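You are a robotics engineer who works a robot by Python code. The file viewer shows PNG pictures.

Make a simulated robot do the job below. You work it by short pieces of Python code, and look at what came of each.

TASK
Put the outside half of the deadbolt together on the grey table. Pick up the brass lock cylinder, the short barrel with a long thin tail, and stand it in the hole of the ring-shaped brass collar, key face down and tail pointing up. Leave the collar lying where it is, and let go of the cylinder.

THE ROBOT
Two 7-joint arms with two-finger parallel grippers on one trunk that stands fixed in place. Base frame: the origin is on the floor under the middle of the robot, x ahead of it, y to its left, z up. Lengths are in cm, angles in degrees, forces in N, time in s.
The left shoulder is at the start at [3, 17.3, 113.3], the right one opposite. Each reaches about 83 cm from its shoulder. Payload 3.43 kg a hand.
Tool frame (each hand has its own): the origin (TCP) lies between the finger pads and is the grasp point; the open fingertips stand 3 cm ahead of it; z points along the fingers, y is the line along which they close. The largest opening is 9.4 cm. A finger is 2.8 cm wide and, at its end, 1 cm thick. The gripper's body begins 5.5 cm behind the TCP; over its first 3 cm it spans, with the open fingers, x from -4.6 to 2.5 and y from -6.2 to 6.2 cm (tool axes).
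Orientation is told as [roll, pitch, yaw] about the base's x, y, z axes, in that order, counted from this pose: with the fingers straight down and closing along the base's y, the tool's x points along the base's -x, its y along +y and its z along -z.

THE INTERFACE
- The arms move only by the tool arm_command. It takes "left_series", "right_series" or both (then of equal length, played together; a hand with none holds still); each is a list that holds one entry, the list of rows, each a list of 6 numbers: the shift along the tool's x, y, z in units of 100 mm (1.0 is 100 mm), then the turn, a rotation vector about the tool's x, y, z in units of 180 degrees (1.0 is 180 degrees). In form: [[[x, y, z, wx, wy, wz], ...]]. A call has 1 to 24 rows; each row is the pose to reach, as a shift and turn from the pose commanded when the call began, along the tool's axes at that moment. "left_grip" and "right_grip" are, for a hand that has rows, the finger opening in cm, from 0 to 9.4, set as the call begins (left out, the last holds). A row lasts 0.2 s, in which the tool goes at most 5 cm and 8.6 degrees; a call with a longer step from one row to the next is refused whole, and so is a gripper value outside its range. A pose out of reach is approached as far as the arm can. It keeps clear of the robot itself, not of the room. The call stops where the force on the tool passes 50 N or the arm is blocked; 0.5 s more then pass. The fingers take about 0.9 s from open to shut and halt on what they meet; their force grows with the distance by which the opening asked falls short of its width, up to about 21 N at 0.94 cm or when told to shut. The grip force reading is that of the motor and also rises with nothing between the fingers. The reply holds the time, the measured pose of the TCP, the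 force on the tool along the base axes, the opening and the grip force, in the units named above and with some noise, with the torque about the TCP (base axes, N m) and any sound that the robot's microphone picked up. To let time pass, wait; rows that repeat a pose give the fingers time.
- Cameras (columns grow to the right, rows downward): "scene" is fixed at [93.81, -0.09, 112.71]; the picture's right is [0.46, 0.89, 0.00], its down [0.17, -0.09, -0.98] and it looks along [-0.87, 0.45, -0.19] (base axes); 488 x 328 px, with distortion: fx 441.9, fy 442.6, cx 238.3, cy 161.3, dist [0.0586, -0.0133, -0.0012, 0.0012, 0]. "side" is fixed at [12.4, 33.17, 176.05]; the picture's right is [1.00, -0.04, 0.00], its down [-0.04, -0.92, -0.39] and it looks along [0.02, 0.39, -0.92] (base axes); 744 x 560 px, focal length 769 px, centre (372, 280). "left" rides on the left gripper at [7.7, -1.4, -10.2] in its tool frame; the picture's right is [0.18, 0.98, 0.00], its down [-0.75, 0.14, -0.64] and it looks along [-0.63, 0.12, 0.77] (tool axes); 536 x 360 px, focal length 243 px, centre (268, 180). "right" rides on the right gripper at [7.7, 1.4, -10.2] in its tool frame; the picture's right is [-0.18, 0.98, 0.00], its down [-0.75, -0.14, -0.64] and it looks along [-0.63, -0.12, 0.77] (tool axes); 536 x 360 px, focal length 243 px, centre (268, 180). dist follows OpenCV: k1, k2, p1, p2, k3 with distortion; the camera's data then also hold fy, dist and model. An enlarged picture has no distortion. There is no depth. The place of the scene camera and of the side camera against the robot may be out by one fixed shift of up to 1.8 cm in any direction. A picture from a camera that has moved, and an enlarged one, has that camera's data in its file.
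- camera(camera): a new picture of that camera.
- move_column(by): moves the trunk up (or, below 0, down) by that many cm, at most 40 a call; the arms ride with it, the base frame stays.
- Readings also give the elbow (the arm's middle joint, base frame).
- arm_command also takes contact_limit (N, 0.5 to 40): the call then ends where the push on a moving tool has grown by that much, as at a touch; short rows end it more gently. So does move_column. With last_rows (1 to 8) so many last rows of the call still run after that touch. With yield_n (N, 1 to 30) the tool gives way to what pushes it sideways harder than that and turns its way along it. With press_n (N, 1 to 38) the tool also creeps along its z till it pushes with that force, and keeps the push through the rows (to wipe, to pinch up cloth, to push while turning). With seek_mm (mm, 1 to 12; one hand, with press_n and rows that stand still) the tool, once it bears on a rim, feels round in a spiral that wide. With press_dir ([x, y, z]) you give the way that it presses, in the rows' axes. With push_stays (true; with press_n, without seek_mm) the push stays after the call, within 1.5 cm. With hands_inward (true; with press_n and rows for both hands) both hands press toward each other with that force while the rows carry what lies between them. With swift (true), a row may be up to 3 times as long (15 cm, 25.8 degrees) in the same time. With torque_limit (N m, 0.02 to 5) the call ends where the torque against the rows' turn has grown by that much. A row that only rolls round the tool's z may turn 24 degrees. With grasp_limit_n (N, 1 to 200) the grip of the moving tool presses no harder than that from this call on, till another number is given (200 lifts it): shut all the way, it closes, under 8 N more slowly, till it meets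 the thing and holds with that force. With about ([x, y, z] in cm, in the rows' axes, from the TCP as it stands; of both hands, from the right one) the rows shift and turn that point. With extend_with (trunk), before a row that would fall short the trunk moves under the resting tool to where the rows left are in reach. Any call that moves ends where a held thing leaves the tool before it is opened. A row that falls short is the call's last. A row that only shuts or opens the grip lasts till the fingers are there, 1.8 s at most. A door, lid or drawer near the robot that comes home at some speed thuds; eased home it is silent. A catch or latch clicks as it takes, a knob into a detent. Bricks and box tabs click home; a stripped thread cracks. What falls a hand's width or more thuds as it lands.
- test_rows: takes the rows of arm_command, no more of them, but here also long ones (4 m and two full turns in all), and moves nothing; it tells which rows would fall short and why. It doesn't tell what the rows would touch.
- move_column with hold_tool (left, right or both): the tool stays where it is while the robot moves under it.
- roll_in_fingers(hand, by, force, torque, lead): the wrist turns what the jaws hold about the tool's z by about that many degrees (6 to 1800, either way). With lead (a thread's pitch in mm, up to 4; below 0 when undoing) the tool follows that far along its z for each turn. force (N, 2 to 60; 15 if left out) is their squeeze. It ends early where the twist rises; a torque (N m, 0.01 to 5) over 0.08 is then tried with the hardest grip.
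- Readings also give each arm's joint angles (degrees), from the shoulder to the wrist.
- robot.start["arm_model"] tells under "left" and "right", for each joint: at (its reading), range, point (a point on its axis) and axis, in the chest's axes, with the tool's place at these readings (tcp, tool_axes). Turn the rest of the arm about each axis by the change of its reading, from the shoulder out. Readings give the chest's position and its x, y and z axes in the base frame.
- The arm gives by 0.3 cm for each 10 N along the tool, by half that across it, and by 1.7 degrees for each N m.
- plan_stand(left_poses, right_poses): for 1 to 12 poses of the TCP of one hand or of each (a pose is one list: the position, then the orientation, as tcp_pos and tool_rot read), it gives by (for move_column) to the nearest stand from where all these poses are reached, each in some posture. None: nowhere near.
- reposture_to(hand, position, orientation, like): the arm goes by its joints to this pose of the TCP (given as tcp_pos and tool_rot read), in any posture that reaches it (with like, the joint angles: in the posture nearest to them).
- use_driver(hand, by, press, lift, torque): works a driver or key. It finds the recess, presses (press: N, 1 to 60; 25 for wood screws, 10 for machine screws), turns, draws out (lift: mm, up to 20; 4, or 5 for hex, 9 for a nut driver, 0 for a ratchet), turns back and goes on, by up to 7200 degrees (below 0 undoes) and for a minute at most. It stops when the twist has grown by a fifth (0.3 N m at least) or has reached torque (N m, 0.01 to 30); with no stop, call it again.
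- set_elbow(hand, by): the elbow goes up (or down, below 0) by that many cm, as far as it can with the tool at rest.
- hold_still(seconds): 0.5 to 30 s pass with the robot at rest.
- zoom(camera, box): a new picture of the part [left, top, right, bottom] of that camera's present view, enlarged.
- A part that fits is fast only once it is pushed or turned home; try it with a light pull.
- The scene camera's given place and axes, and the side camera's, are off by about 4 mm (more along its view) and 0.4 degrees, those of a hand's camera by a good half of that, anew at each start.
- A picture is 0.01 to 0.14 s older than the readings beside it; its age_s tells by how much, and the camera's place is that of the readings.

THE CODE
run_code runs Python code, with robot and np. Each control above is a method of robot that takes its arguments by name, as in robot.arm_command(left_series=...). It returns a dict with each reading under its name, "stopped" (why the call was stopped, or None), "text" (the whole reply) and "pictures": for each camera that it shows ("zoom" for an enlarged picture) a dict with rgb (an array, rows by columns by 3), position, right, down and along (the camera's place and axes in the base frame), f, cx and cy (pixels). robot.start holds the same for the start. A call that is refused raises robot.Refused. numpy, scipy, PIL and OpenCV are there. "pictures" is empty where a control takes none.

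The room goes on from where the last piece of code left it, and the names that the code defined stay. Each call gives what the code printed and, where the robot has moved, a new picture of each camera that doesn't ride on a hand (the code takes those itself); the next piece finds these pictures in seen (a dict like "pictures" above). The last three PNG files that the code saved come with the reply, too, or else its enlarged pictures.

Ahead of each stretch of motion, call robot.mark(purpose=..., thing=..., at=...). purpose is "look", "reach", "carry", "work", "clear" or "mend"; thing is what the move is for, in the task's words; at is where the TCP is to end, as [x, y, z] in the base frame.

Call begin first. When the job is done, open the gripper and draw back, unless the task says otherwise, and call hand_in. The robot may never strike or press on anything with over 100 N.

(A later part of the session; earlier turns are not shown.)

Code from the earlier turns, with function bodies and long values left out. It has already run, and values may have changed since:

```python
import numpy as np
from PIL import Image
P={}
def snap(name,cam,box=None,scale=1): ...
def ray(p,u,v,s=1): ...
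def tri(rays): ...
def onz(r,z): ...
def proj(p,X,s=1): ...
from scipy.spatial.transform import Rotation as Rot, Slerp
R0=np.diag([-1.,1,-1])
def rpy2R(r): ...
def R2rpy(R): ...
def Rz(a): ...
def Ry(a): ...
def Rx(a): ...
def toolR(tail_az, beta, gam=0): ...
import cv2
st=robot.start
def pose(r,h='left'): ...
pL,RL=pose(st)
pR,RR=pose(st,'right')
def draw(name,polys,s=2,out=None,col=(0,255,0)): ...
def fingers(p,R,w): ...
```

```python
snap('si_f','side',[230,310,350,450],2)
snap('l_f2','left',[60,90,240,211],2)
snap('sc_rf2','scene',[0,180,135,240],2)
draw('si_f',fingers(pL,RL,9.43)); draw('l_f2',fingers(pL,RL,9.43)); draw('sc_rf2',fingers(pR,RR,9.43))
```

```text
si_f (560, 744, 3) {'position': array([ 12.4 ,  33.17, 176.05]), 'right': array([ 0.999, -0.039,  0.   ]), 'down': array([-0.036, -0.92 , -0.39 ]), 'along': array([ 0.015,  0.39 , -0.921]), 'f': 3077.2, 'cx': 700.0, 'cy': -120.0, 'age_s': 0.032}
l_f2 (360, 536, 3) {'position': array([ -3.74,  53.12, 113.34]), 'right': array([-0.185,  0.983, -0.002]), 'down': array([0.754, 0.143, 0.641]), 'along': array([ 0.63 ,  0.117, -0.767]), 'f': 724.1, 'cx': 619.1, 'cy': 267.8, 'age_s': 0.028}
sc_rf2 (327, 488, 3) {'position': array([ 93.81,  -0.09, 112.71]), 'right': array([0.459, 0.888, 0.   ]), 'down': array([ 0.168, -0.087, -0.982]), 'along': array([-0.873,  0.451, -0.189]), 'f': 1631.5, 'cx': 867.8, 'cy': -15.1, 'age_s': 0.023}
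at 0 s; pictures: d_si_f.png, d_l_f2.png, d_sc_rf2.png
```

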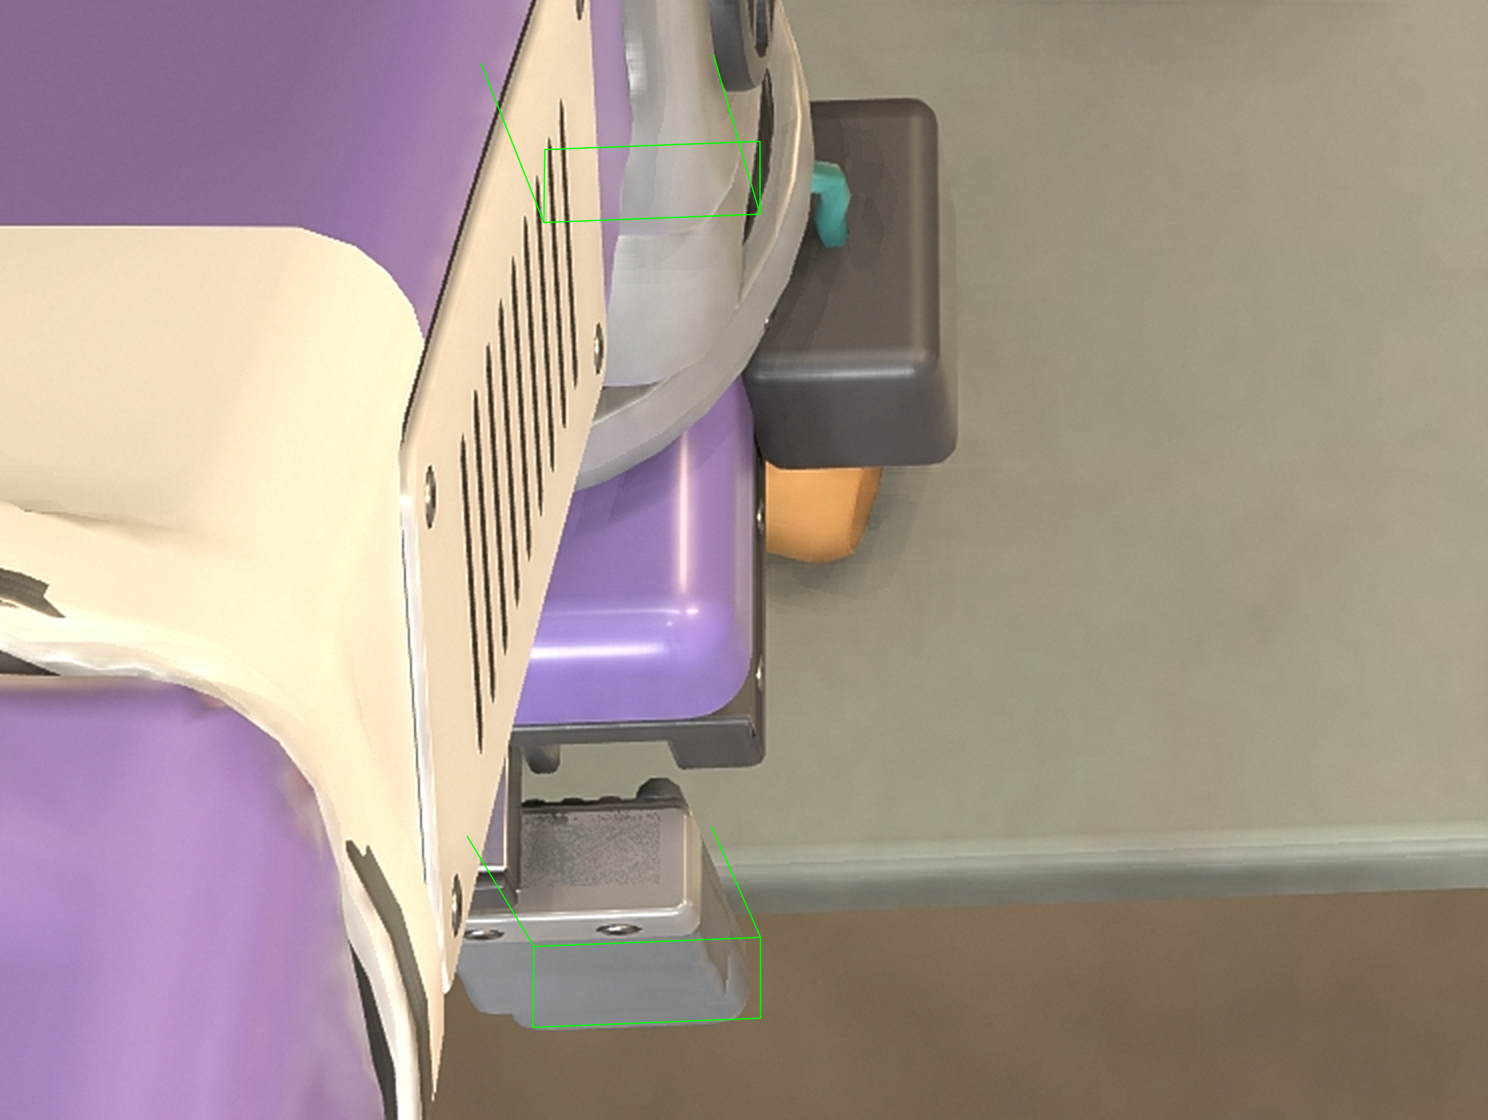

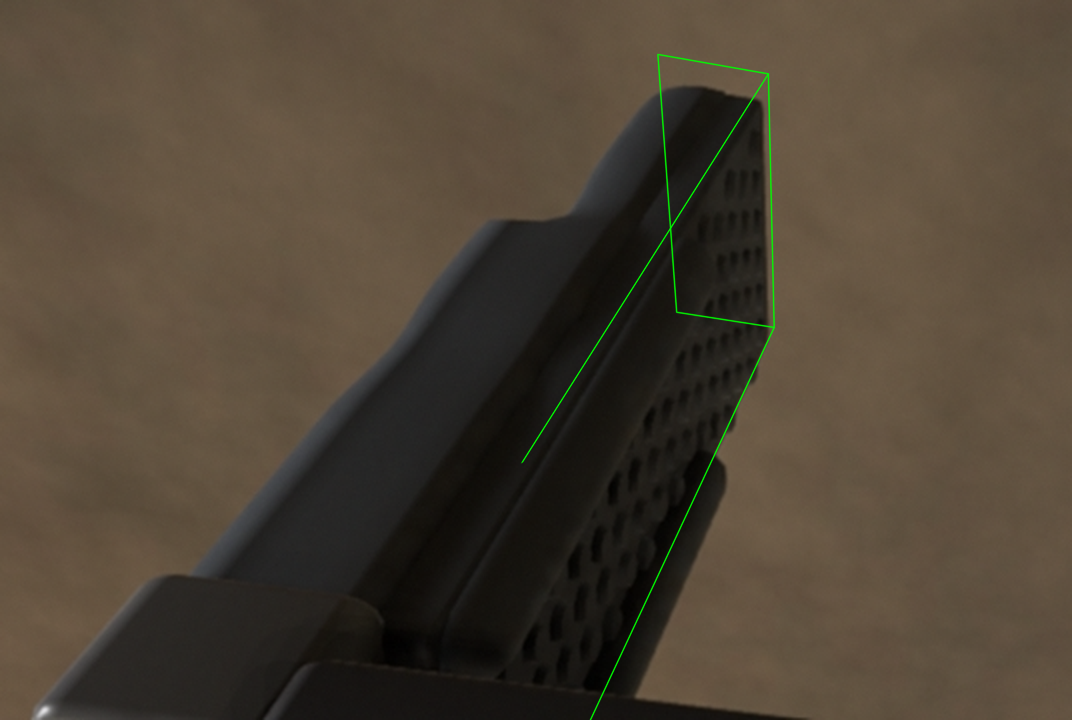

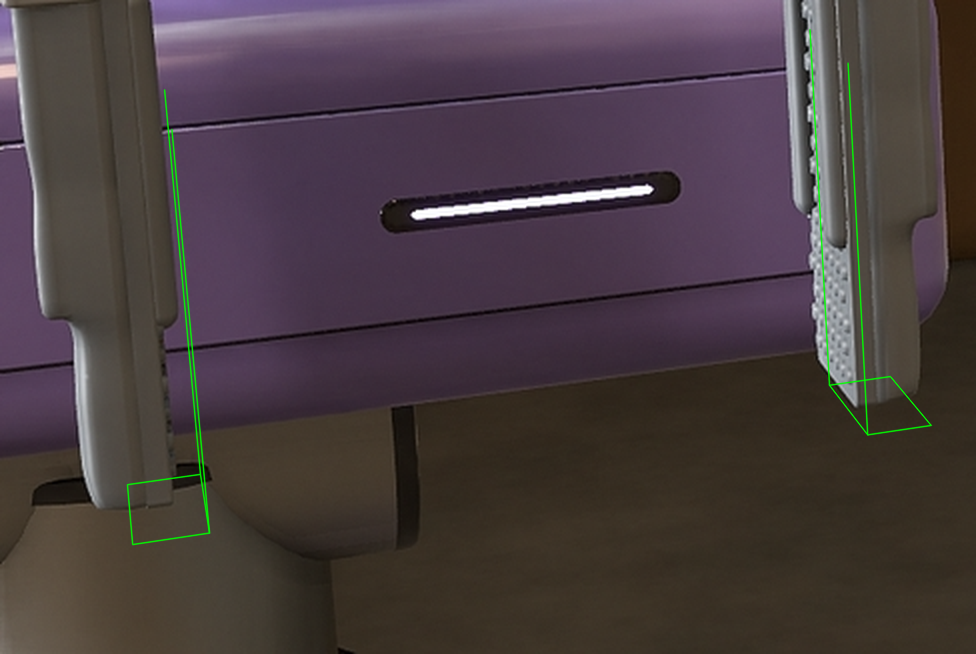

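```python
from scipy.optimize import least_squares
CAM={}  # picture name -> (camera, tool pose)
for n in P:
    CAM[n]='scene' if n.startswith('sc') else 'side' if n.startswith('si') else 'left'
def corr(p,cam,X):
    B=np.stack([p['right'],p['down'],p['along']],1).astype(float)
    U,_,Vt=np.linalg.svd(B);B=U@Vt
    c=X[cam]; q=dict(p)
    q['position']=np.array(p['position'])+B@c[:3]+(X['shift'] if cam!='left' else 0)
    B2=B@Rot.from_rotvec(np.radians(c[3:6])).as_matrix()
    q['right'],q['down'],q['along']=B2.T
    return q
spec=dict(scene=(np.zeros(6),[.3,.3,.6,.3,.3,.3]),side=(np.zeros(6),[.3,.3,.6,.3,.3,.3]),left=(np.zeros(6),[.17,.17,.3,.18,.18,.18]),shift=(np.zeros(3),[.8]*3),
  fing=([1.3,0.15,3.0],[.1,.1,.05]),col=([10.1,75.4,78,2.25,37],[5,5,5,1,20]),
  key=([23,74.2,76.8],[5]*3),tip=([23,82.5,77],[5]*3),hole=([23,77,78.8],[5]*3),pin1=([23,75,78.8],[5]*3))
def unpack(x):
    X={};i=0
    for k,(m,s) in spec.items(): X[k]=x[i:i+len(m)];i+=len(m)
    return X
def fc(p,R,w,sx,sy): return lambda X:p+R@np.array([sx*X['fing'][0],sy*(w/2+X['fing'][1]),X['fing'][2]])
def riv(k): return lambda X:X['col'][:3]+X['col'][3]*np.array([np.cos(np.radians(X['col'][4]+60*k)),np.sin(np.radians(X['col'][4]+60*k)),0])
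def pt(k): return lambda X:X[k]
pL0=np.array([3.77,54.5,103.22]);RL0=R0.copy();pR0=np.array([42.58,5.58,98.82])
OBS=[('l_f',fc(pL,RL,9.4,1,1),(342,87),4),('l_f',fc(pL,RL,9.4,-1,1),(247,291),4),('l_f2',fc(pL,RL,9.4,1,-1),(761,101),4),('l_f2',fc(pL,RL,9.4,-1,-1),(767,335),7),
('sc_lf',fc(pL0,R0,9.4,1,1),(632,603),3),('sc_lf',fc(pL0,R0,9.4,-1,1),(700,613),3),('sc_lf',fc(pL0,R0,9.4,-1,-1),(323,635),3),
('sc_rf2',fc(pR0,R0,9.4,1,1),(819,359),4),('sc_rf2',fc(pR0,R0,9.4,-1,1),(857,406),4),('sc_rf2',fc(pR0,R0,9.4,-1,-1),(172,503),4),
('si_f',lambda X:pL0+R0@np.array([0,-5.7,2.8]),(632,1027),12),
('si_cyl',pt('key'),(759,996),2),('sc_cyl',pt('key'),(284,409),2),('si_cyl',pt('tip'),(696,108),2),('sc_cyl',pt('tip'),(744,291),2),
('si_cyl',pt('hole'),(756,605),2),('sc_cyl',pt('hole'),(452,224),3),('si_cyl',pt('pin1'),(772,823),2),('sc_cyl',pt('pin1'),(333,249),3)]
def addriv(n,pts,X,sig=2):
    q=corr(P[n],CAM[n],X); pr=np.array([proj(q,riv(k)(X),2) for k in range(6)])
    off=np.mean(pts,0)-pr.mean(0) if len(pts)==6 else 0
    for uv in pts:
        k=int(np.argmin(np.linalg.norm(pr+off-uv,axis=1))); OBS.append((n,riv(k),uv,sig))
def x0(): return np.concatenate([np.array(m,float) for m,s in spec.values()])
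X=unpack(x0())
addriv('si_col',[(699,287),(966,380),(1011,641),(785,811),(513,716),(473,454)],X)
addriv('sc_col',[(647,273),(531,301),(359,279),(306,230),(421,201),(587,223)],X)
addriv('l_col',[(479,227),(685,238),(711,409),(546,557),(353,547),(316,386)],X)
def res(x):
    X=unpack(x); r=[(x-x0())/np.concatenate([s for m,s in spec.values()])]
    for n,fn,uv,sg in OBS: r.append((proj(corr(P[n],CAM[n],X),fn(X),2)-uv)/sg)
    return np.concatenate(r)
def solve(v=True):
    global X,SD
    s=least_squares(res,x0()); X=unpack(s.x); SD=unpack(np.sqrt(np.diag(np.linalg.inv(s.jac.T@s.jac))))
    if v:
        for k in X: print(k,X[k],SD[k])
        print('cost',s.cost,np.abs(s.fun).max())
solve()
def C(n): return corr(P[n],CAM[n],X)
def circ(c,r,ax=(0,0,1),n=60):
    ax=np.array(ax,float);ax/=np.linalg.norm(ax);a=np.cross(ax,[1,0,0.01]) if abs(ax[0])<0.8 else np.cross(ax,[0,1,0.01]);a/=np.linalg.norm(a);b=np.cross(ax,a)
    t=np.linspace(0,2*np.pi,n+1)[:,None]; return np.array(c)+r*(np.cos(t)*a+np.sin(t)*b)
def fitcirc(data,c0,r0):
    def f(v):
        o=[]
        for n,pts in data:
            for uv in pts:
                q=onz(ray(C(n),*uv,2),v[0]); d=ray(C(n),*uv,2)[1]
                o.append((np.linalg.norm(q[:2]-X['col'][:2])-v[1]))
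        return o
    s=least_squares(f,[c0,r0]); return s.x,np.round(s.fun,3)
print('bore top',fitcirc([('si_col',[(559,550),(924,550),(741,383),(741,717)]),('sc_col',[(365,249),(586,262),(475,224),(475,286)])],78,1.5))
print('rim',fitcirc([('si_col',[(349,560),(1133,560),(741,194)]),('sc_col',[(242,240),(712,272),(470,183)])],78,3.3))
print('base',fitcirc([('si_col',[(741,940),(620,922)]),('sc_col',[(290,412),(480,466),(640,447),(380,455)])],76,2.8))
print('lip out',fitcirc([('si_col',[(750,489),(650,515),(850,517),(590,590),(905,572)])],76,1.5))
print('lip in',fitcirc([('si_col',[(750,515),(650,553),(850,550),(597,630),(900,615)])],76,1.4))
```

```text
scene [-0.035  0.052  0.535  0.202 -0.155 -0.055] [0.253 0.259 0.381 0.103 0.121 0.133]
side [ 0.093 -0.008  0.13  -0.102  0.108 -0.128] [0.27  0.258 0.371 0.171 0.178 0.155]
left [ 0.07  -0.119 -0.305 -0.014  0.103  0.021] [0.048 0.057 0.113 0.15  0.147 0.131]
shift [-0.212  0.291 -0.736] [0.344 0.285 0.315]
fing [1.346 0.084 2.995] [0.026 0.03  0.049]
col [10.125 75.202 78.346  2.403 37.233] [0.071 0.098 0.092 0.01  0.175]
key [22.938 73.881 76.713] [0.086 0.106 0.102]
tip [22.949 82.078 76.995] [0.087 0.125 0.111]
hole [22.946 76.575 78.763] [0.085 0.112 0.107]
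pin1 [22.932 74.586 78.755] [0.085 0.107 0.105]
cost 6.072349135303161 1.017443185663298
bore top (array([78.288,  1.523]), array([-0.006, -0.004, -0.004, -0.018,  0.003,  0.016,  0.005,  0.007]))
rim (array([78.393,  3.257]), array([ 0.001,  0.006, -0.044,  0.012,  0.017,  0.009]))
base (array([75.982,  2.609]), array([-0.027,  0.033, -0.037, -0.058,  0.025,  0.065]))
lip out (array([76.195,  1.473]), array([-0.011,  0.021, -0.007, -0.015,  0.011]))
lip in (array([75.899,  1.333]), array([ 0.016, -0.011, -0.012,  0.006,  0.002]))
at 0 s; pictures: none, as the robot has not moved
```

```python
def raydist_circle(r,c,ax,rad):
    o,d=r; pts=circ(c,rad,ax,720); return np.min(np.linalg.norm(np.cross(pts-o,d),axis=1))
def ray_plane_res(r,c,ax,rad):
    o,d=r; t=((c-o)@ax)/(d@ax); q=o+t*d; rv=q-c; n=np.linalg.norm(rv); tang=np.cross(ax,rv/n); nn=np.cross(tang,d); nn/=np.linalg.norm(nn)
    return (n-rad)*abs(nn@rv/n)
def ray_line(r,c,ax):
    o,d=r; n=np.cross(d,ax); n/=np.linalg.norm(n); return abs((c-o)@n)
sil=[('si_cyl',[(567,610),(588,930),(908,580),(935,900)]),('sc_cyl',[(400,222),(400,456),(500,433)])]
rear=[('si_cyl',[(740,519),(610,551),(870,541)]),('sc_cyl',[(568,340),(530,243),(548,410)])]
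face=[('si_cyl',[(760,896),(650,918),(870,915)]),('sc_cyl',[(365,380),(330,290),(280,262)])]
def f(v):
    c=v[:3];ax=np.array([np.cos(np.radians(v[3])),np.sin(np.radians(v[3])),0]);o=[]
    for n,ps in sil: o+=[ray_line(ray(C(n),*uv,2),c,ax)-v[4] for uv in ps]
    for n,ps in rear: o+=[ray_plane_res(ray(C(n),*uv,2),c+ax*v[5],ax,v[4]) for uv in ps]
    for n,ps in face: o+=[ray_plane_res(ray(C(n),*uv,2),c,ax,v[6]) for uv in ps]
    return o
s=least_squares(f,[22.9,74,77.3,90,1.45,3.3,1.3]);print(s.x,s.fun); cyl0=s.x
c=cyl0[:3];ax=np.array([np.cos(np.radians(cyl0[3])),np.sin(np.radians(cyl0[3])),0])
for n in ['si_cyl','sc_cyl']:
    P['c'+n]=C(n); draw('c'+n,[circ(c,cyl0[6],ax),circ(c+ax*0.15,cyl0[4],ax),circ(c+ax*cyl0[5],cyl0[4],ax)])
# tail
print('tail bottom tip',tri([ray(C('si_cyl'),686,128,2),ray(C('sc_cyl'),744,333,2)]))
print('tail top tip',tri([ray(C('si_cyl'),705,108,2),ray(C('sc_cyl'),746,292,2)]))
```

```text
[22.907 73.993 77.351 89.293  1.443  3.328  1.245] [ 0.004 -0.019 -0.002  0.04  -0.007  0.014 -0.009  0.024  0.009 -0.004
 -0.02  -0.013 -0.009  0.012  0.029 -0.04   0.003 -0.003  0.005]
tail bottom tip (array([22.913, 82.187, 76.383]), [0.003, 0.003])
tail top tip (array([23.017, 82.057, 77.01 ]), [0.012, 0.012])
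at 0 s; pictures: d_csi_cyl.png, d_csc_cyl.png
```

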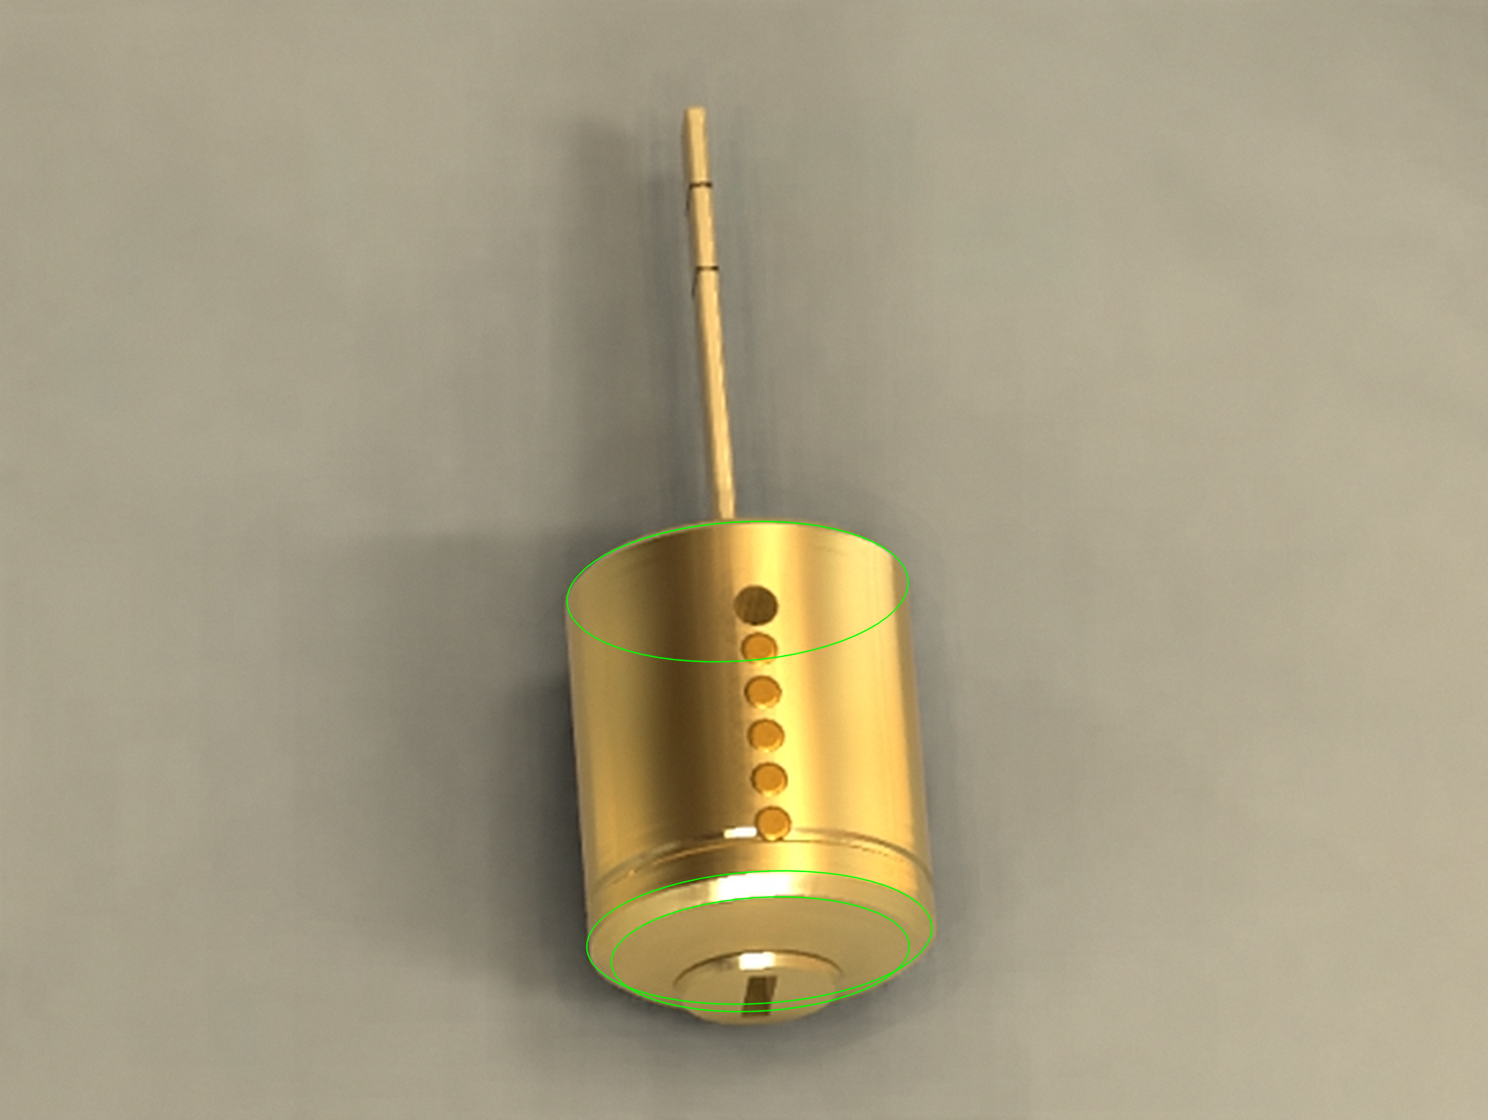

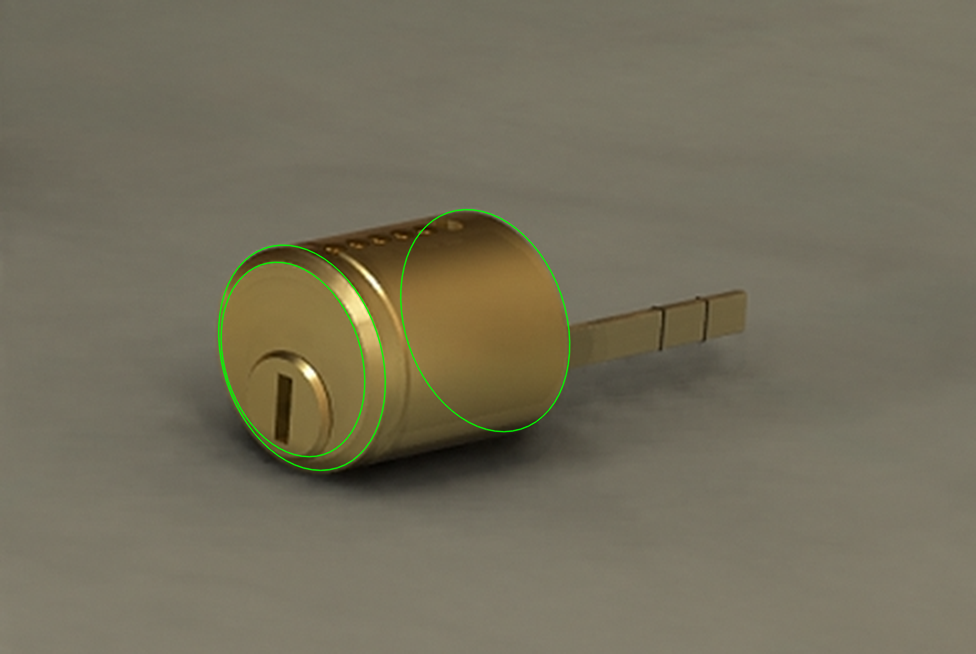

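```python
ZT=75.90; RC=1.45
def azv(a): return np.array([np.cos(np.radians(a)),np.sin(np.radians(a)),0])
def grasp(face,az,beta,a0,h0):
    R=toolR(az,beta); tip=np.array([face[0],face[1],ZT+h0])+azv(az)*a0
    return tip-3*R[:,2],R
def rows_from(p0,R0_,poses):
    return [[*(R0_.T@(p-p0)/10),*(Rot.from_matrix(R0_.T@R).as_rotvec()/np.pi)] for p,R in poses]
def fl(rows): return [[[float(v) for v in r] for r in rows]]
AM=st['arm_model']['left']
def FK(q,chest=np.array([0,0,113.3])):
    R=np.eye(3);t=np.zeros(3);pts=[]
    for i in range(7):
        a=np.array(AM['axis'][i]);a=a/np.linalg.norm(a);p=np.array(AM['point'][i]); pts.append(R@p+t+chest)
        Ri=Rot.from_rotvec(a*np.radians(q[i]-AM['at'][i])).as_matrix()
        t=t+R@(p-Ri@p);R=R@Ri
    return R@np.array(AM['tcp'])+t+chest,R@np.array(AM['tool_axes']).T,pts
def IKpath(q,poses,n=15):
    q=np.array(q,float);p0,Ra,_=FK(q);out=[]
    for p1,R1 in poses:
        sl=Slerp([0,1],Rot.from_matrix([Ra,R1]))
        for t in np.linspace(0,1,n+1)[1:]:
            pt_,Rt=p0+(p1-p0)*t,sl(t).as_matrix()
            for it in range(3):
                def e(q):
                    p,R,_=FK(q);return np.r_[pt_-p,Rot.from_matrix(Rt@R.T).as_rotvec()*20]
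                e0=e(q);J=np.stack([(e0-e(q+np.eye(7)[i]*0.01))/0.01 for i in range(7)],1)
                q=q+J.T@np.linalg.solve(J@J.T+1e-4*np.eye(6),e0)
        p0,Ra=p1,R1;out.append(q.copy());print(np.round(q),np.round(np.linalg.norm(e(q)),2),'elbow',np.round(FK(q)[2][3]))
    return out
face0=np.array([22.91,73.99]);az0=89.5
COL=X['col'][:2].copy()
def plan(face1,az1,azf,b2=55):
    g1=grasp(face0,az0,-20,1.9,0.88); up=np.array([0,0,1.])
    s1=grasp(face1,az1,-20,1.9,0.88); g2=grasp(face1,az1,b2,2.45,1.45)
    Rf=toolR(azf+180,b2-90); tipf=np.array([*COL,76.65+2.45]); f=(tipf-3*Rf[:,2],Rf)
    return [(g1[0]-6*g1[1][:,2],g1[1]),g1,(g1[0]+3*up,g1[1]),(s1[0]+3*up,s1[1]),s1,grasp(face1,az1,15,2.1,1.8),g2,(g2[0]+5*up,g2[1]),(f[0]+6*up,Rf),f,(f[0]-10*Rf[:,2],Rf)]
for face1,az1,azf in [((17,65),-20,40),((17,65),0,40),((16,64),-10,30)]:
    ps=plan(face1,az1,azf)
    print(face1,az1,azf,'final fingers',ps[-1][1][:,2])
    IKpath(st['left_joint angles'],ps)
    print(robot.test_rows(left_series=fl(rows_from(pL,RL,ps)))['text'])
```

```text
(17, 65) -20 40 final fingers [-0.439 -0.369 -0.819]
[ 52.  47. -27.  77.   9.  22.  18.] 0.0 elbow [ 18.  44. 124.]
[ 57.  57. -24.  65.  10.  23.  18.] 0.0 elbow [ 18.  46. 119.]
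[ 56.  53. -25.  68.   9.  25.  18.] 0.0 elbow [ 17.  45. 121.]
[104.  50.  39.  81. -19.  41. -92.] 0.0 elbow [ -1.  48. 122.]
[103.  54.  37.  79. -20.  39. -92.] 0.0 elbow [ -1.  49. 119.]
[ 67.  47.   4.  82. -42.  41. -53.] 0.0 elbow [ 13.  46. 123.]
[ 46.  70. -14.  59. -53.  73. -35.] 0.0 elbow [ 24.  42. 113.]
[ 44.  62. -14.  67. -54.  74. -36.] 0.0 elbow [ 24.  42. 117.]
[ 639.  405.  -52.  446. -171.  -18. -328.] 116.18 elbow [ 10.   2. 141.]
[ 1697.   -78.  1134.    -9.   462. -2055.   510.] 8.8 elbow [  7.  49. 111.]
[1334.  285.  431.  343. 1544. -615. -218.] 19.89 elbow [  8.  49. 112.]
left hand would fall short: row 9, 10, 11 (row 9: joint 7 at its end (1 is at the shoulder); short by 5.1 cm and 42.0 degrees; no clear posture reaches the last pose from here; with extend_with the robot looks for a place from which the rows are in reach)
(17, 65) 0 40 final fingers [-0.439 -0.369 -0.819]
[ 52.  47. -27.  77.   9.  22.  18.] 0.0 elbow [ 18.  44. 124.]
[ 57.  57. -24.  65.  10.  23.  18.] 0.0 elbow [ 18.  46. 119.]
[ 56.  53. -25.  68.   9.  25.  18.] 0.0 elbow [ 17.  45. 121.]
[104.  47.  35.  88. -15.  29. -75.] 0.0 elbow [ -1.  48. 123.]
[102.  51.  34.  85. -16.  27. -75.] 0.0 elbow [ -1.  49. 121.]
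[ 67.  51.   2.  73. -32.  49. -43.] 0.0 elbow [ 14.  47. 121.]
[ 57. 104. -13. -20. -43. 112. -58.] 3.63 elbow [19. 38. 94.]
[ 55.  90. -12.   1. -43. 108. -53.] 0.0 elbow [ 21.  41. 101.]
[  79.   66.   39.   21.  -47.  116. -196.] 13.3 elbow [ 11.  49. 113.]
[  69.  952. 1470.  103.   87. -515.   92.] 112.47 elbow [ -5. -13. 106.]
[1531.  761. 1352. 4375. 1723. -856. 1826.] 61.53 elbow [ -1.  45. 129.]
left hand would fall short: row 7, 9, 10, 11 (row 7: the arm is stretched; short by 0.3 cm and 4.0 degrees; no clear posture reaches the last pose from here; with extend_with the robot looks for a place from which the rows are in reach)
(16, 64) -10 30 final fingers [-0.497 -0.287 -0.819]
[ 52.  47. -27.  77.   9.  22.  18.] 0.0 elbow [ 18.  44. 124.]
[ 57.  57. -24.  65.  10.  23.  18.] 0.0 elbow [ 18.  46. 119.]
[ 56.  53. -25.  68.   9.  25.  18.] 0.0 elbow [ 17.  45. 121.]
[107.  48.  38.  88. -18.  33. -83.] 0.0 elbow [ -2.  48. 123.]
[105.  52.  37.  86. -19.  31. -84.] 0.0 elbow [ -2.  48. 121.]
[ 68.  47.   3.  82. -38.  43. -47.] 0.0 elbow [ 13.  47. 123.]
[ 50.  73. -12.  49. -47.  81. -37.] 0.0 elbow [ 23.  43. 110.]
[ 48.  64. -13.  58. -48.  81. -36.] 0.0 elbow [ 23.  43. 116.]
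[  89.   40.   29.   86.  -43.   79. -189.] 18.83 elbow [  5.  47. 127.]
[ 230.  -72.  116.   49.   23.   88. -241.] 12.53 elbow [ 21.  45. 113.]
[ 1810.  1708.  2086. -3118.   320.  1220. -1227.] 69.76 elbow [-29.  15. 114.]
left hand would fall short: row 9, 10, 11 (row 9: joint 7 at its end (1 is at the shoulder); short by 4.8 cm and 47.0 degrees; no clear posture reaches the last pose from here; with extend_with the robot looks for a place from which the rows are in reach)
at 0 s; pictures: scene, side
```

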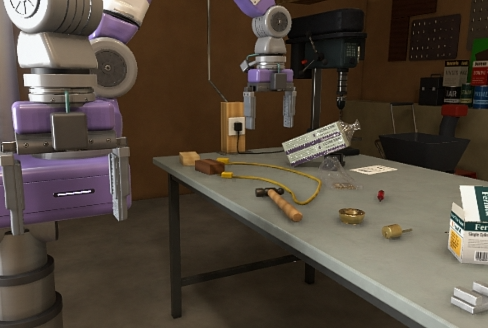

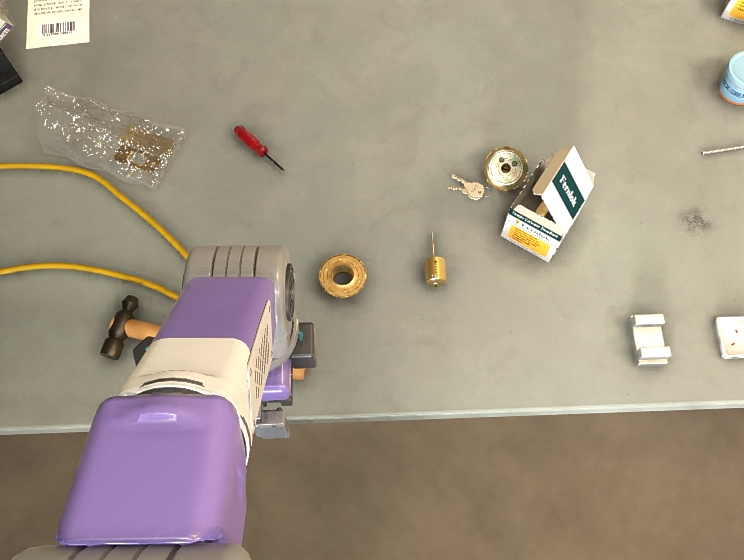

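```python
def plan(face1,az1,azf,b2=55):
    g1=grasp(face0,az0,-20,1.9,0.88); up=np.array([0,0,1.])
    s1=grasp(face1,az1,-20,1.9,0.88); g2=grasp(face1,az1,b2,2.45,1.45)
    Rf=toolR(azf,b2-90); tipf=np.array([*COL,76.65+2.45]); f=(tipf-3*Rf[:,2],Rf)
    return [(g1[0]-6*g1[1][:,2],g1[1]),g1,(g1[0]+3*up,g1[1]),(s1[0]+3*up,s1[1]),s1,grasp(face1,az1,15,2.1,1.8),g2,(g2[0]+5*up,g2[1]),(f[0]+6*up,Rf),f,(f[0]-10*Rf[:,2],Rf)]
for face1,az1,azf in [((17,65),-20,40),((15,64),-10,40),((16,65),-20,30),((16,65),-20,50)]:
    ps=plan(face1,az1,azf)
    print(face1,az1,azf,'final fingers',ps[-1][1][:,2])
    IKpath(st['left_joint angles'],ps)
    print(robot.test_rows(left_series=fl(rows_from(pL,RL,ps)))['text'])
# obstacles
for nm,a,b in [('box near-left top',(512,210),(451,218))]:
    pass
print('hammer end',onz(ray(C('si_f'),860,520,2),77.3))
P['si0']=st['pictures']['side'];CAM['si0']='side'
for uv in [(502,235),(509,210),(550,262),(534,190),(372,413),(600,406)]: print(uv,onz(ray(C('si0'),*uv),75.9),onz(ray(C('si0'),*uv),84))
```

```text
(17, 65) -20 40 final fingers [ 0.439  0.369 -0.819]
[ 52.  47. -27.  77.   9.  22.  18.] 0.0 elbow [ 18.  44. 124.]
[ 57.  57. -24.  65.  10.  23.  18.] 0.0 elbow [ 18.  46. 119.]
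[ 56.  53. -25.  68.   9.  25.  18.] 0.0 elbow [ 17.  45. 121.]
[104.  50.  39.  81. -19.  41. -92.] 0.0 elbow [ -1.  48. 122.]
[103.  54.  37.  79. -20.  39. -92.] 0.0 elbow [ -1.  49. 119.]
[ 67.  47.   4.  82. -42.  41. -53.] 0.0 elbow [ 13.  46. 123.]
[ 46.  70. -14.  59. -53.  73. -35.] 0.0 elbow [ 24.  42. 113.]
[ 44.  62. -14.  67. -54.  74. -36.] 0.0 elbow [ 24.  42. 117.]
[123.  48.  47.  86.  -2.  16. -63.] 0.0 elbow [ -9.  46. 124.]
[120.  57.  45.  82.  -4.  13. -65.] 0.0 elbow [ -9.  47. 119.]
[137.  45.  55.  96.  -2.  15. -67.] 0.0 elbow [-13.  42. 127.]
every row is in reach
(15, 64) -10 40 final fingers [ 0.439  0.369 -0.819]
[ 52.  47. -27.  77.   9.  22.  18.] 0.0 elbow [ 18.  44. 124.]
[ 57.  57. -24.  65.  10.  23.  18.] 0.0 elbow [ 18.  46. 119.]
[ 56.  53. -25.  68.   9.  25.  18.] 0.0 elbow [ 17.  45. 121.]
[108.  48.  39.  88. -18.  33. -84.] 0.0 elbow [ -3.  48. 123.]
[107.  52.  37.  86. -19.  32. -85.] 0.0 elbow [ -3.  48. 121.]
[ 69.  47.   3.  83. -39.  42. -47.] 0.0 elbow [ 13.  47. 123.]
[ 50.  72. -12.  52. -48.  79. -36.] 0.0 elbow [ 23.  43. 111.]
[ 48.  63. -13.  61. -48.  80. -35.] 0.0 elbow [ 23.  43. 116.]
[123.  48.  47.  86.  -0.  16. -65.] 0.0 elbow [ -9.  46. 124.]
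[120.  56.  45.  82.  -2.  13. -67.] 0.0 elbow [ -9.  47. 119.]
[136.  45.  55.  96.   0.  15. -69.] 0.0 elbow [-13.  42. 127.]
every row is in reach
(16, 65) -20 30 final fingers [ 0.497  0.287 -0.819]
[ 52.  47. -27.  77.   9.  22.  18.] 0.0 elbow [ 18.  44. 124.]
[ 57.  57. -24.  65.  10.  23.  18.] 0.0 elbow [ 18.  46. 119.]
[ 56.  53. -25.  68.   9.  25.  18.] 0.0 elbow [ 17.  45. 121.]
[105.  50.  39.  82. -19.  41. -93.] 0.0 elbow [ -2.  48. 122.]
[104.  54.  38.  79. -20.  39. -93.] 0.0 elbow [ -2.  49. 119.]
[ 69.  47.   4.  83. -42.  40. -53.] 0.0 elbow [ 13.  47. 123.]
[ 47.  69. -14.  62. -54.  72. -34.] 0.0 elbow [ 24.  42. 113.]
[ 45.  61. -14.  69. -54.  72. -35.] 0.0 elbow [ 23.  42. 118.]
[123.  51.  48.  80.   1.  26. -76.] 0.0 elbow [ -9.  46. 123.]
[120.  59.  46.  75.  -1.  23. -78.] 0.0 elbow [ -9.  47. 118.]
[134.  48.  53.  88.   2.  27. -81.] 0.0 elbow [-13.  43. 125.]
every row is in reach
(16, 65) -20 50 final fingers [ 0.369  0.439 -0.819]
[ 52.  47. -27.  77.   9.  22.  18.] 0.0 elbow [ 18.  44. 124.]
[ 57.  57. -24.  65.  10.  23.  18.] 0.0 elbow [ 18.  46. 119.]
[ 56.  53. -25.  68.   9.  25.  18.] 0.0 elbow [ 17.  45. 121.]
[105.  50.  39.  82. -19.  41. -93.] 0.0 elbow [ -2.  48. 122.]
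[104.  54.  38.  79. -20.  39. -93.] 0.0 elbow [ -2.  49. 119.]
[ 69.  47.   4.  83. -42.  40. -53.] 0.0 elbow [ 13.  47. 123.]
[ 47.  69. -14.  62. -54.  72. -34.] 0.0 elbow [ 24.  42. 113.]
[ 45.  61. -14.  69. -54.  72. -35.] 0.0 elbow [ 23.  42. 118.]
[121.  45.  44.  91.  -7.   7. -46.] 0.0 elbow [ -7.  46. 125.]
[118.  53.  41.  87.  -9.   4. -48.] 0.0 elbow [ -8.  47. 121.]
[135.  41.  53. 104.  -8.   5. -49.] 0.0 elbow [-11.  42. 129.]
every row is in reach
hammer end [ 4.743 61.588 77.3  ]
(502, 235) [33.073 81.7   75.9  ] [31.377 77.769 84.   ]
(509, 210) [34.514 85.705 75.9  ] [32.701 81.448 84.   ]
(550, 262) [39.427 77.21  75.9  ] [37.213 73.645 84.   ]
(534, 190) [38.557 88.888 75.9  ] [36.414 84.371 84.   ]
(372, 413) [13.42 56.54 75.9 ] [13.327 54.662 84.   ]
(600, 406) [43.335 56.35  75.9  ] [40.802 54.487 84.   ]
at 0 s; pictures: scene, side
```

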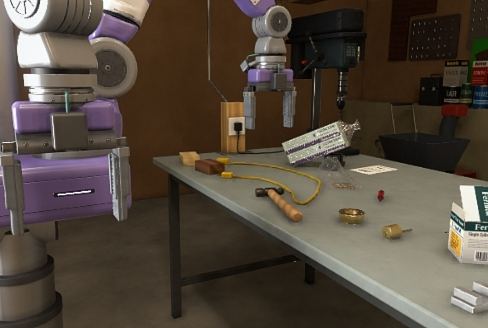

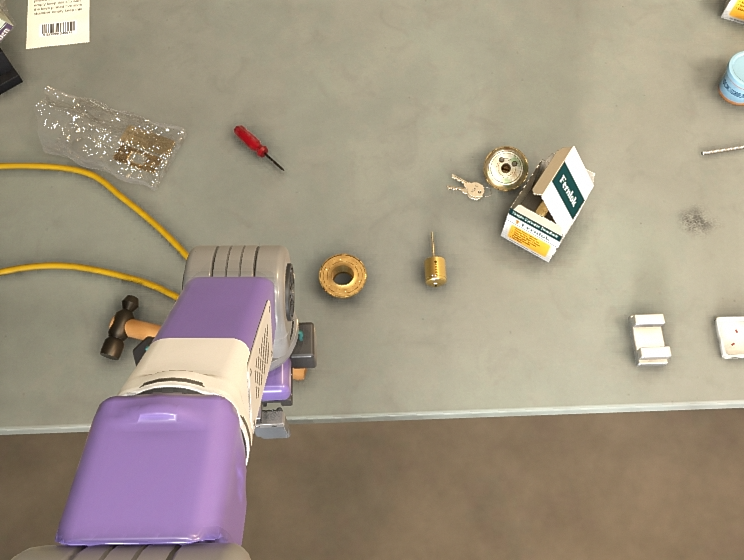

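```python
cmd=[np.array([3.77,54.5,103.21]),R0.copy()]
def ease(t): return 0.5-0.5*np.cos(np.pi*t)
def ease2(t,r=0.25):
    t=np.asarray(t,float); v=1/(1-r)
    return np.where(t<r,v*t*t/(2*r),np.where(t>1-r,1-v*(1-t)**2/(2*r),v*(t-r/2)))
def bez(Ps,t):
    Ps=[np.array(p,float) for p in Ps]
    while len(Ps)>1: Ps=[a+(b-a)*t for a,b in zip(Ps[:-1],Ps[1:])]
    return Ps[0]
def check(poses):
    pp,RR_=cmd;ms=ma=0
    for p,R in poses:
        ms=max(ms,np.linalg.norm(p-pp));ma=max(ma,np.degrees(Rot.from_matrix(RR_.T@R).magnitude()));pp,RR_=p,R
    return len(poses),round(ms,2),round(ma,2)
def go(poses,**kw):
    global last
    print('rows',check(poses))
    r=robot.arm_command(left_series=fl(rows_from(cmd[0],cmd[1],poses)),**kw); last=r
    p,R=pose(r)
    if r['stopped'] is None: cmd[0],cmd[1]=poses[-1][0].copy(),poses[-1][1].copy()
    else: cmd[0],cmd[1]=p,R
    print('stopped:',r['stopped']);print('t',r['time'],'pos',p,'err',p-poses[-1][0],'rot err',np.degrees(Rot.from_matrix(R@poses[-1][1].T).as_rotvec()))
    print('F',r['left_wrist_force'],'T',r['left_torque'],'w',r['left_gripper_width'],'ff',r['left_finger_force'],'q',r['left_joint angles'],'chest',r['chest position'])
    return r
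g1=grasp(face0,az0,-20,1.9,0.88); d=g1[1][:,2]
pre=g1[0]-5*d
n=16;poses=[]
sl=Slerp([0,1],Rot.from_matrix([cmd[1],g1[1]]))
for i in range(1,n+1):
    t=float(ease2(i/n)); poses.append((bez([cmd[0],cmd[0]+[8,7,-3],pre-7*d,pre],t),sl(t).as_matrix()))
print(check(poses),robot.test_rows(left_series=fl(rows_from(*cmd,poses)))['text'])
robot.mark(purpose='reach',thing='brass lock cylinder',at=[float(v) for v in g1[0]])
r=go(poses,left_grip=6.0)
TP={}
def hsnap(n,box=None,s=2):
    snap(n,'left',box,s);CAM[n]='left';TP[n]=pose(last)
hsnap('l1')
```

```text
(16, np.float64(3.22), np.float64(7.6)) every row is in reach
rows (16, np.float64(3.22), np.float64(7.6))
stopped: None
t 3.6 pos [23.01 73.16 84.15] err [ 0.107  0.006 -0.148] rot err [-0.001 -0.094 -0.334]
F [0.2, -1.0, 0.1] T [-0.01, 0.01, 0.0] w 6.02 ff 0.1 q [54.0, 48.6, -24.4, 74.4, 6.0, 22.4, 19.9] chest [0.07, 0.06, 113.29]
l1 (360, 536, 3) {'position': array([24.45, 62.61, 91.17]), 'right': array([-0.985, -0.161, -0.064]), 'down': array([-0.136,  0.492,  0.86 ]), 'along': array([-0.107,  0.855, -0.507]), 'f': 243.4, 'cx': 268.0, 'cy': 180.0, 'age_s': 0.03}
at 4 s; pictures: scene, side, l1.png
```

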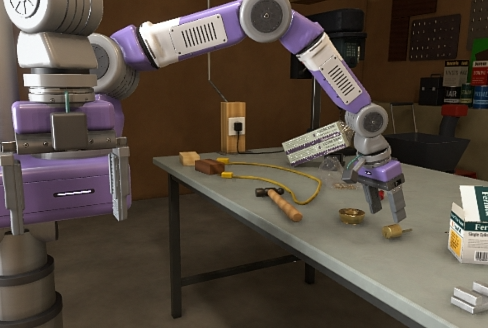

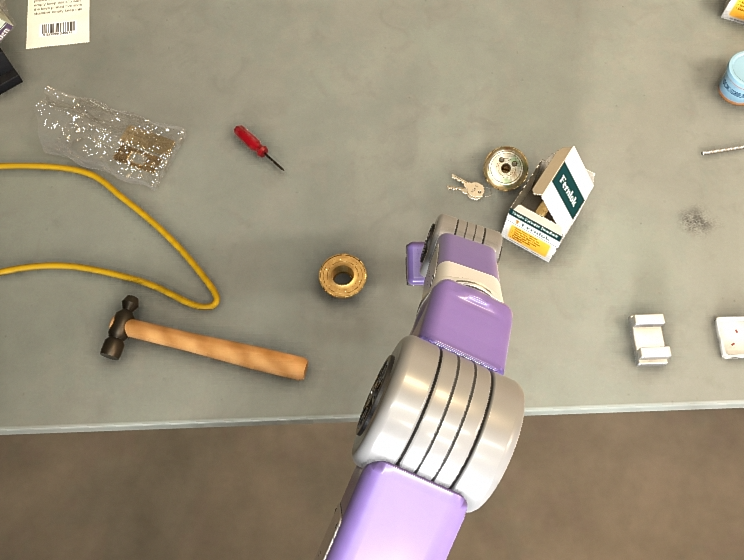

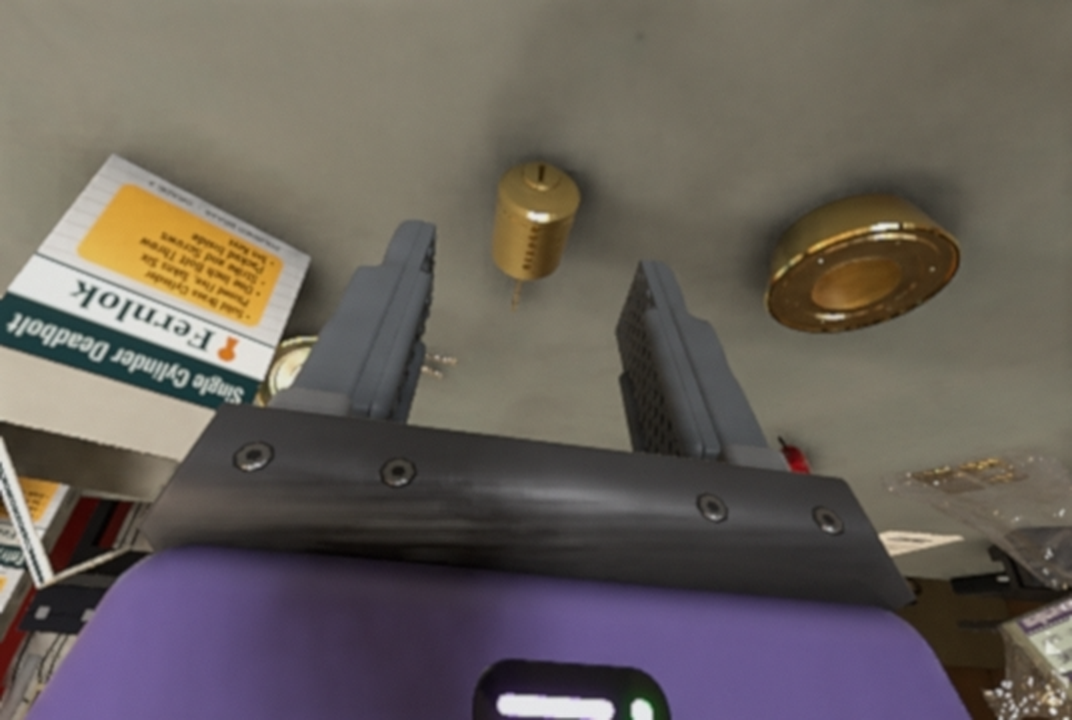

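```python
hsnap('l1_cyl',[225,70,315,160]); hsnap('l1_col',[375,85,495,175]); snap('sc1','scene',[350,185,440,246],2);CAM['sc1']='scene'
def cylpolys(c,ax,up=None):
    ax=np.array(ax,float);o=[circ(c,1.245,ax),circ(c+ax*0.15,1.445,ax),circ(c+ax*3.33,1.445,ax)]
    if up is not None:
        o.append(np.array([c+ax*3.33-up*0.35,c+ax*8.1-up*0.35,c+ax*8.1-up*0.97,c+ax*3.33-up*0.97]))
    return o
def colpolys(xy=None):
    xy=X['col'][:2] if xy is None else xy; z=X['col'][2]
    return [circ([*xy,z-0.058],1.523),circ([*xy,z+0.047],3.257),circ([*xy,z-2.4],2.63)]
def padpolys(p,R,w):
    o=[]
    for sg in(1,-1):
        y=sg*(w/2+X['fing'][1]);a=X['fing'][0]
        o.append(p+np.array([[a,y,0.5],[a,y,3],[-a,y,3],[-a,y,0.5]])@R.T)
    return o
def over(n,polys): P['c'+n]=C(n); draw('c'+n,polys)
pl=cylpolys(cyl0[:3],azv(cyl0[3]),np.array([0,0,1.]))+colpolys()+padpolys(*pose(last),6.02)
for n in ['l1_cyl','l1_col','sc1']: over(n,pl)
```

```text
l1_cyl (360, 536, 3) {'position': array([24.45, 62.61, 91.17]), 'right': array([-0.985, -0.161, -0.064]), 'down': array([-0.136,  0.492,  0.86 ]), 'along': array([-0.107,  0.855, -0.507]), 'f': 973.5, 'cx': 260.0, 'cy': 440.0, 'age_s': 0.03}
l1_col (360, 536, 3) {'position': array([24.45, 62.61, 91.17]), 'right': array([-0.985, -0.161, -0.064]), 'down': array([-0.136,  0.492,  0.86 ]), 'along': array([-0.107,  0.855, -0.507]), 'f': 973.5, 'cx': -400.0, 'cy': 380.0, 'age_s': 0.03}
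sc1 (327, 488, 3) {'position': array([ 93.81,  -0.09, 112.71]), 'right': array([0.459, 0.888, 0.   ]), 'down': array([ 0.168, -0.087, -0.982]), 'along': array([-0.873,  0.451, -0.189]), 'f': 2384.9, 'cx': -592.9, 'cy': -126.7, 'age_s': 0.026}
at 4 s; pictures: d_cl1_cyl.png, d_cl1_col.png, d_csc1.png
```

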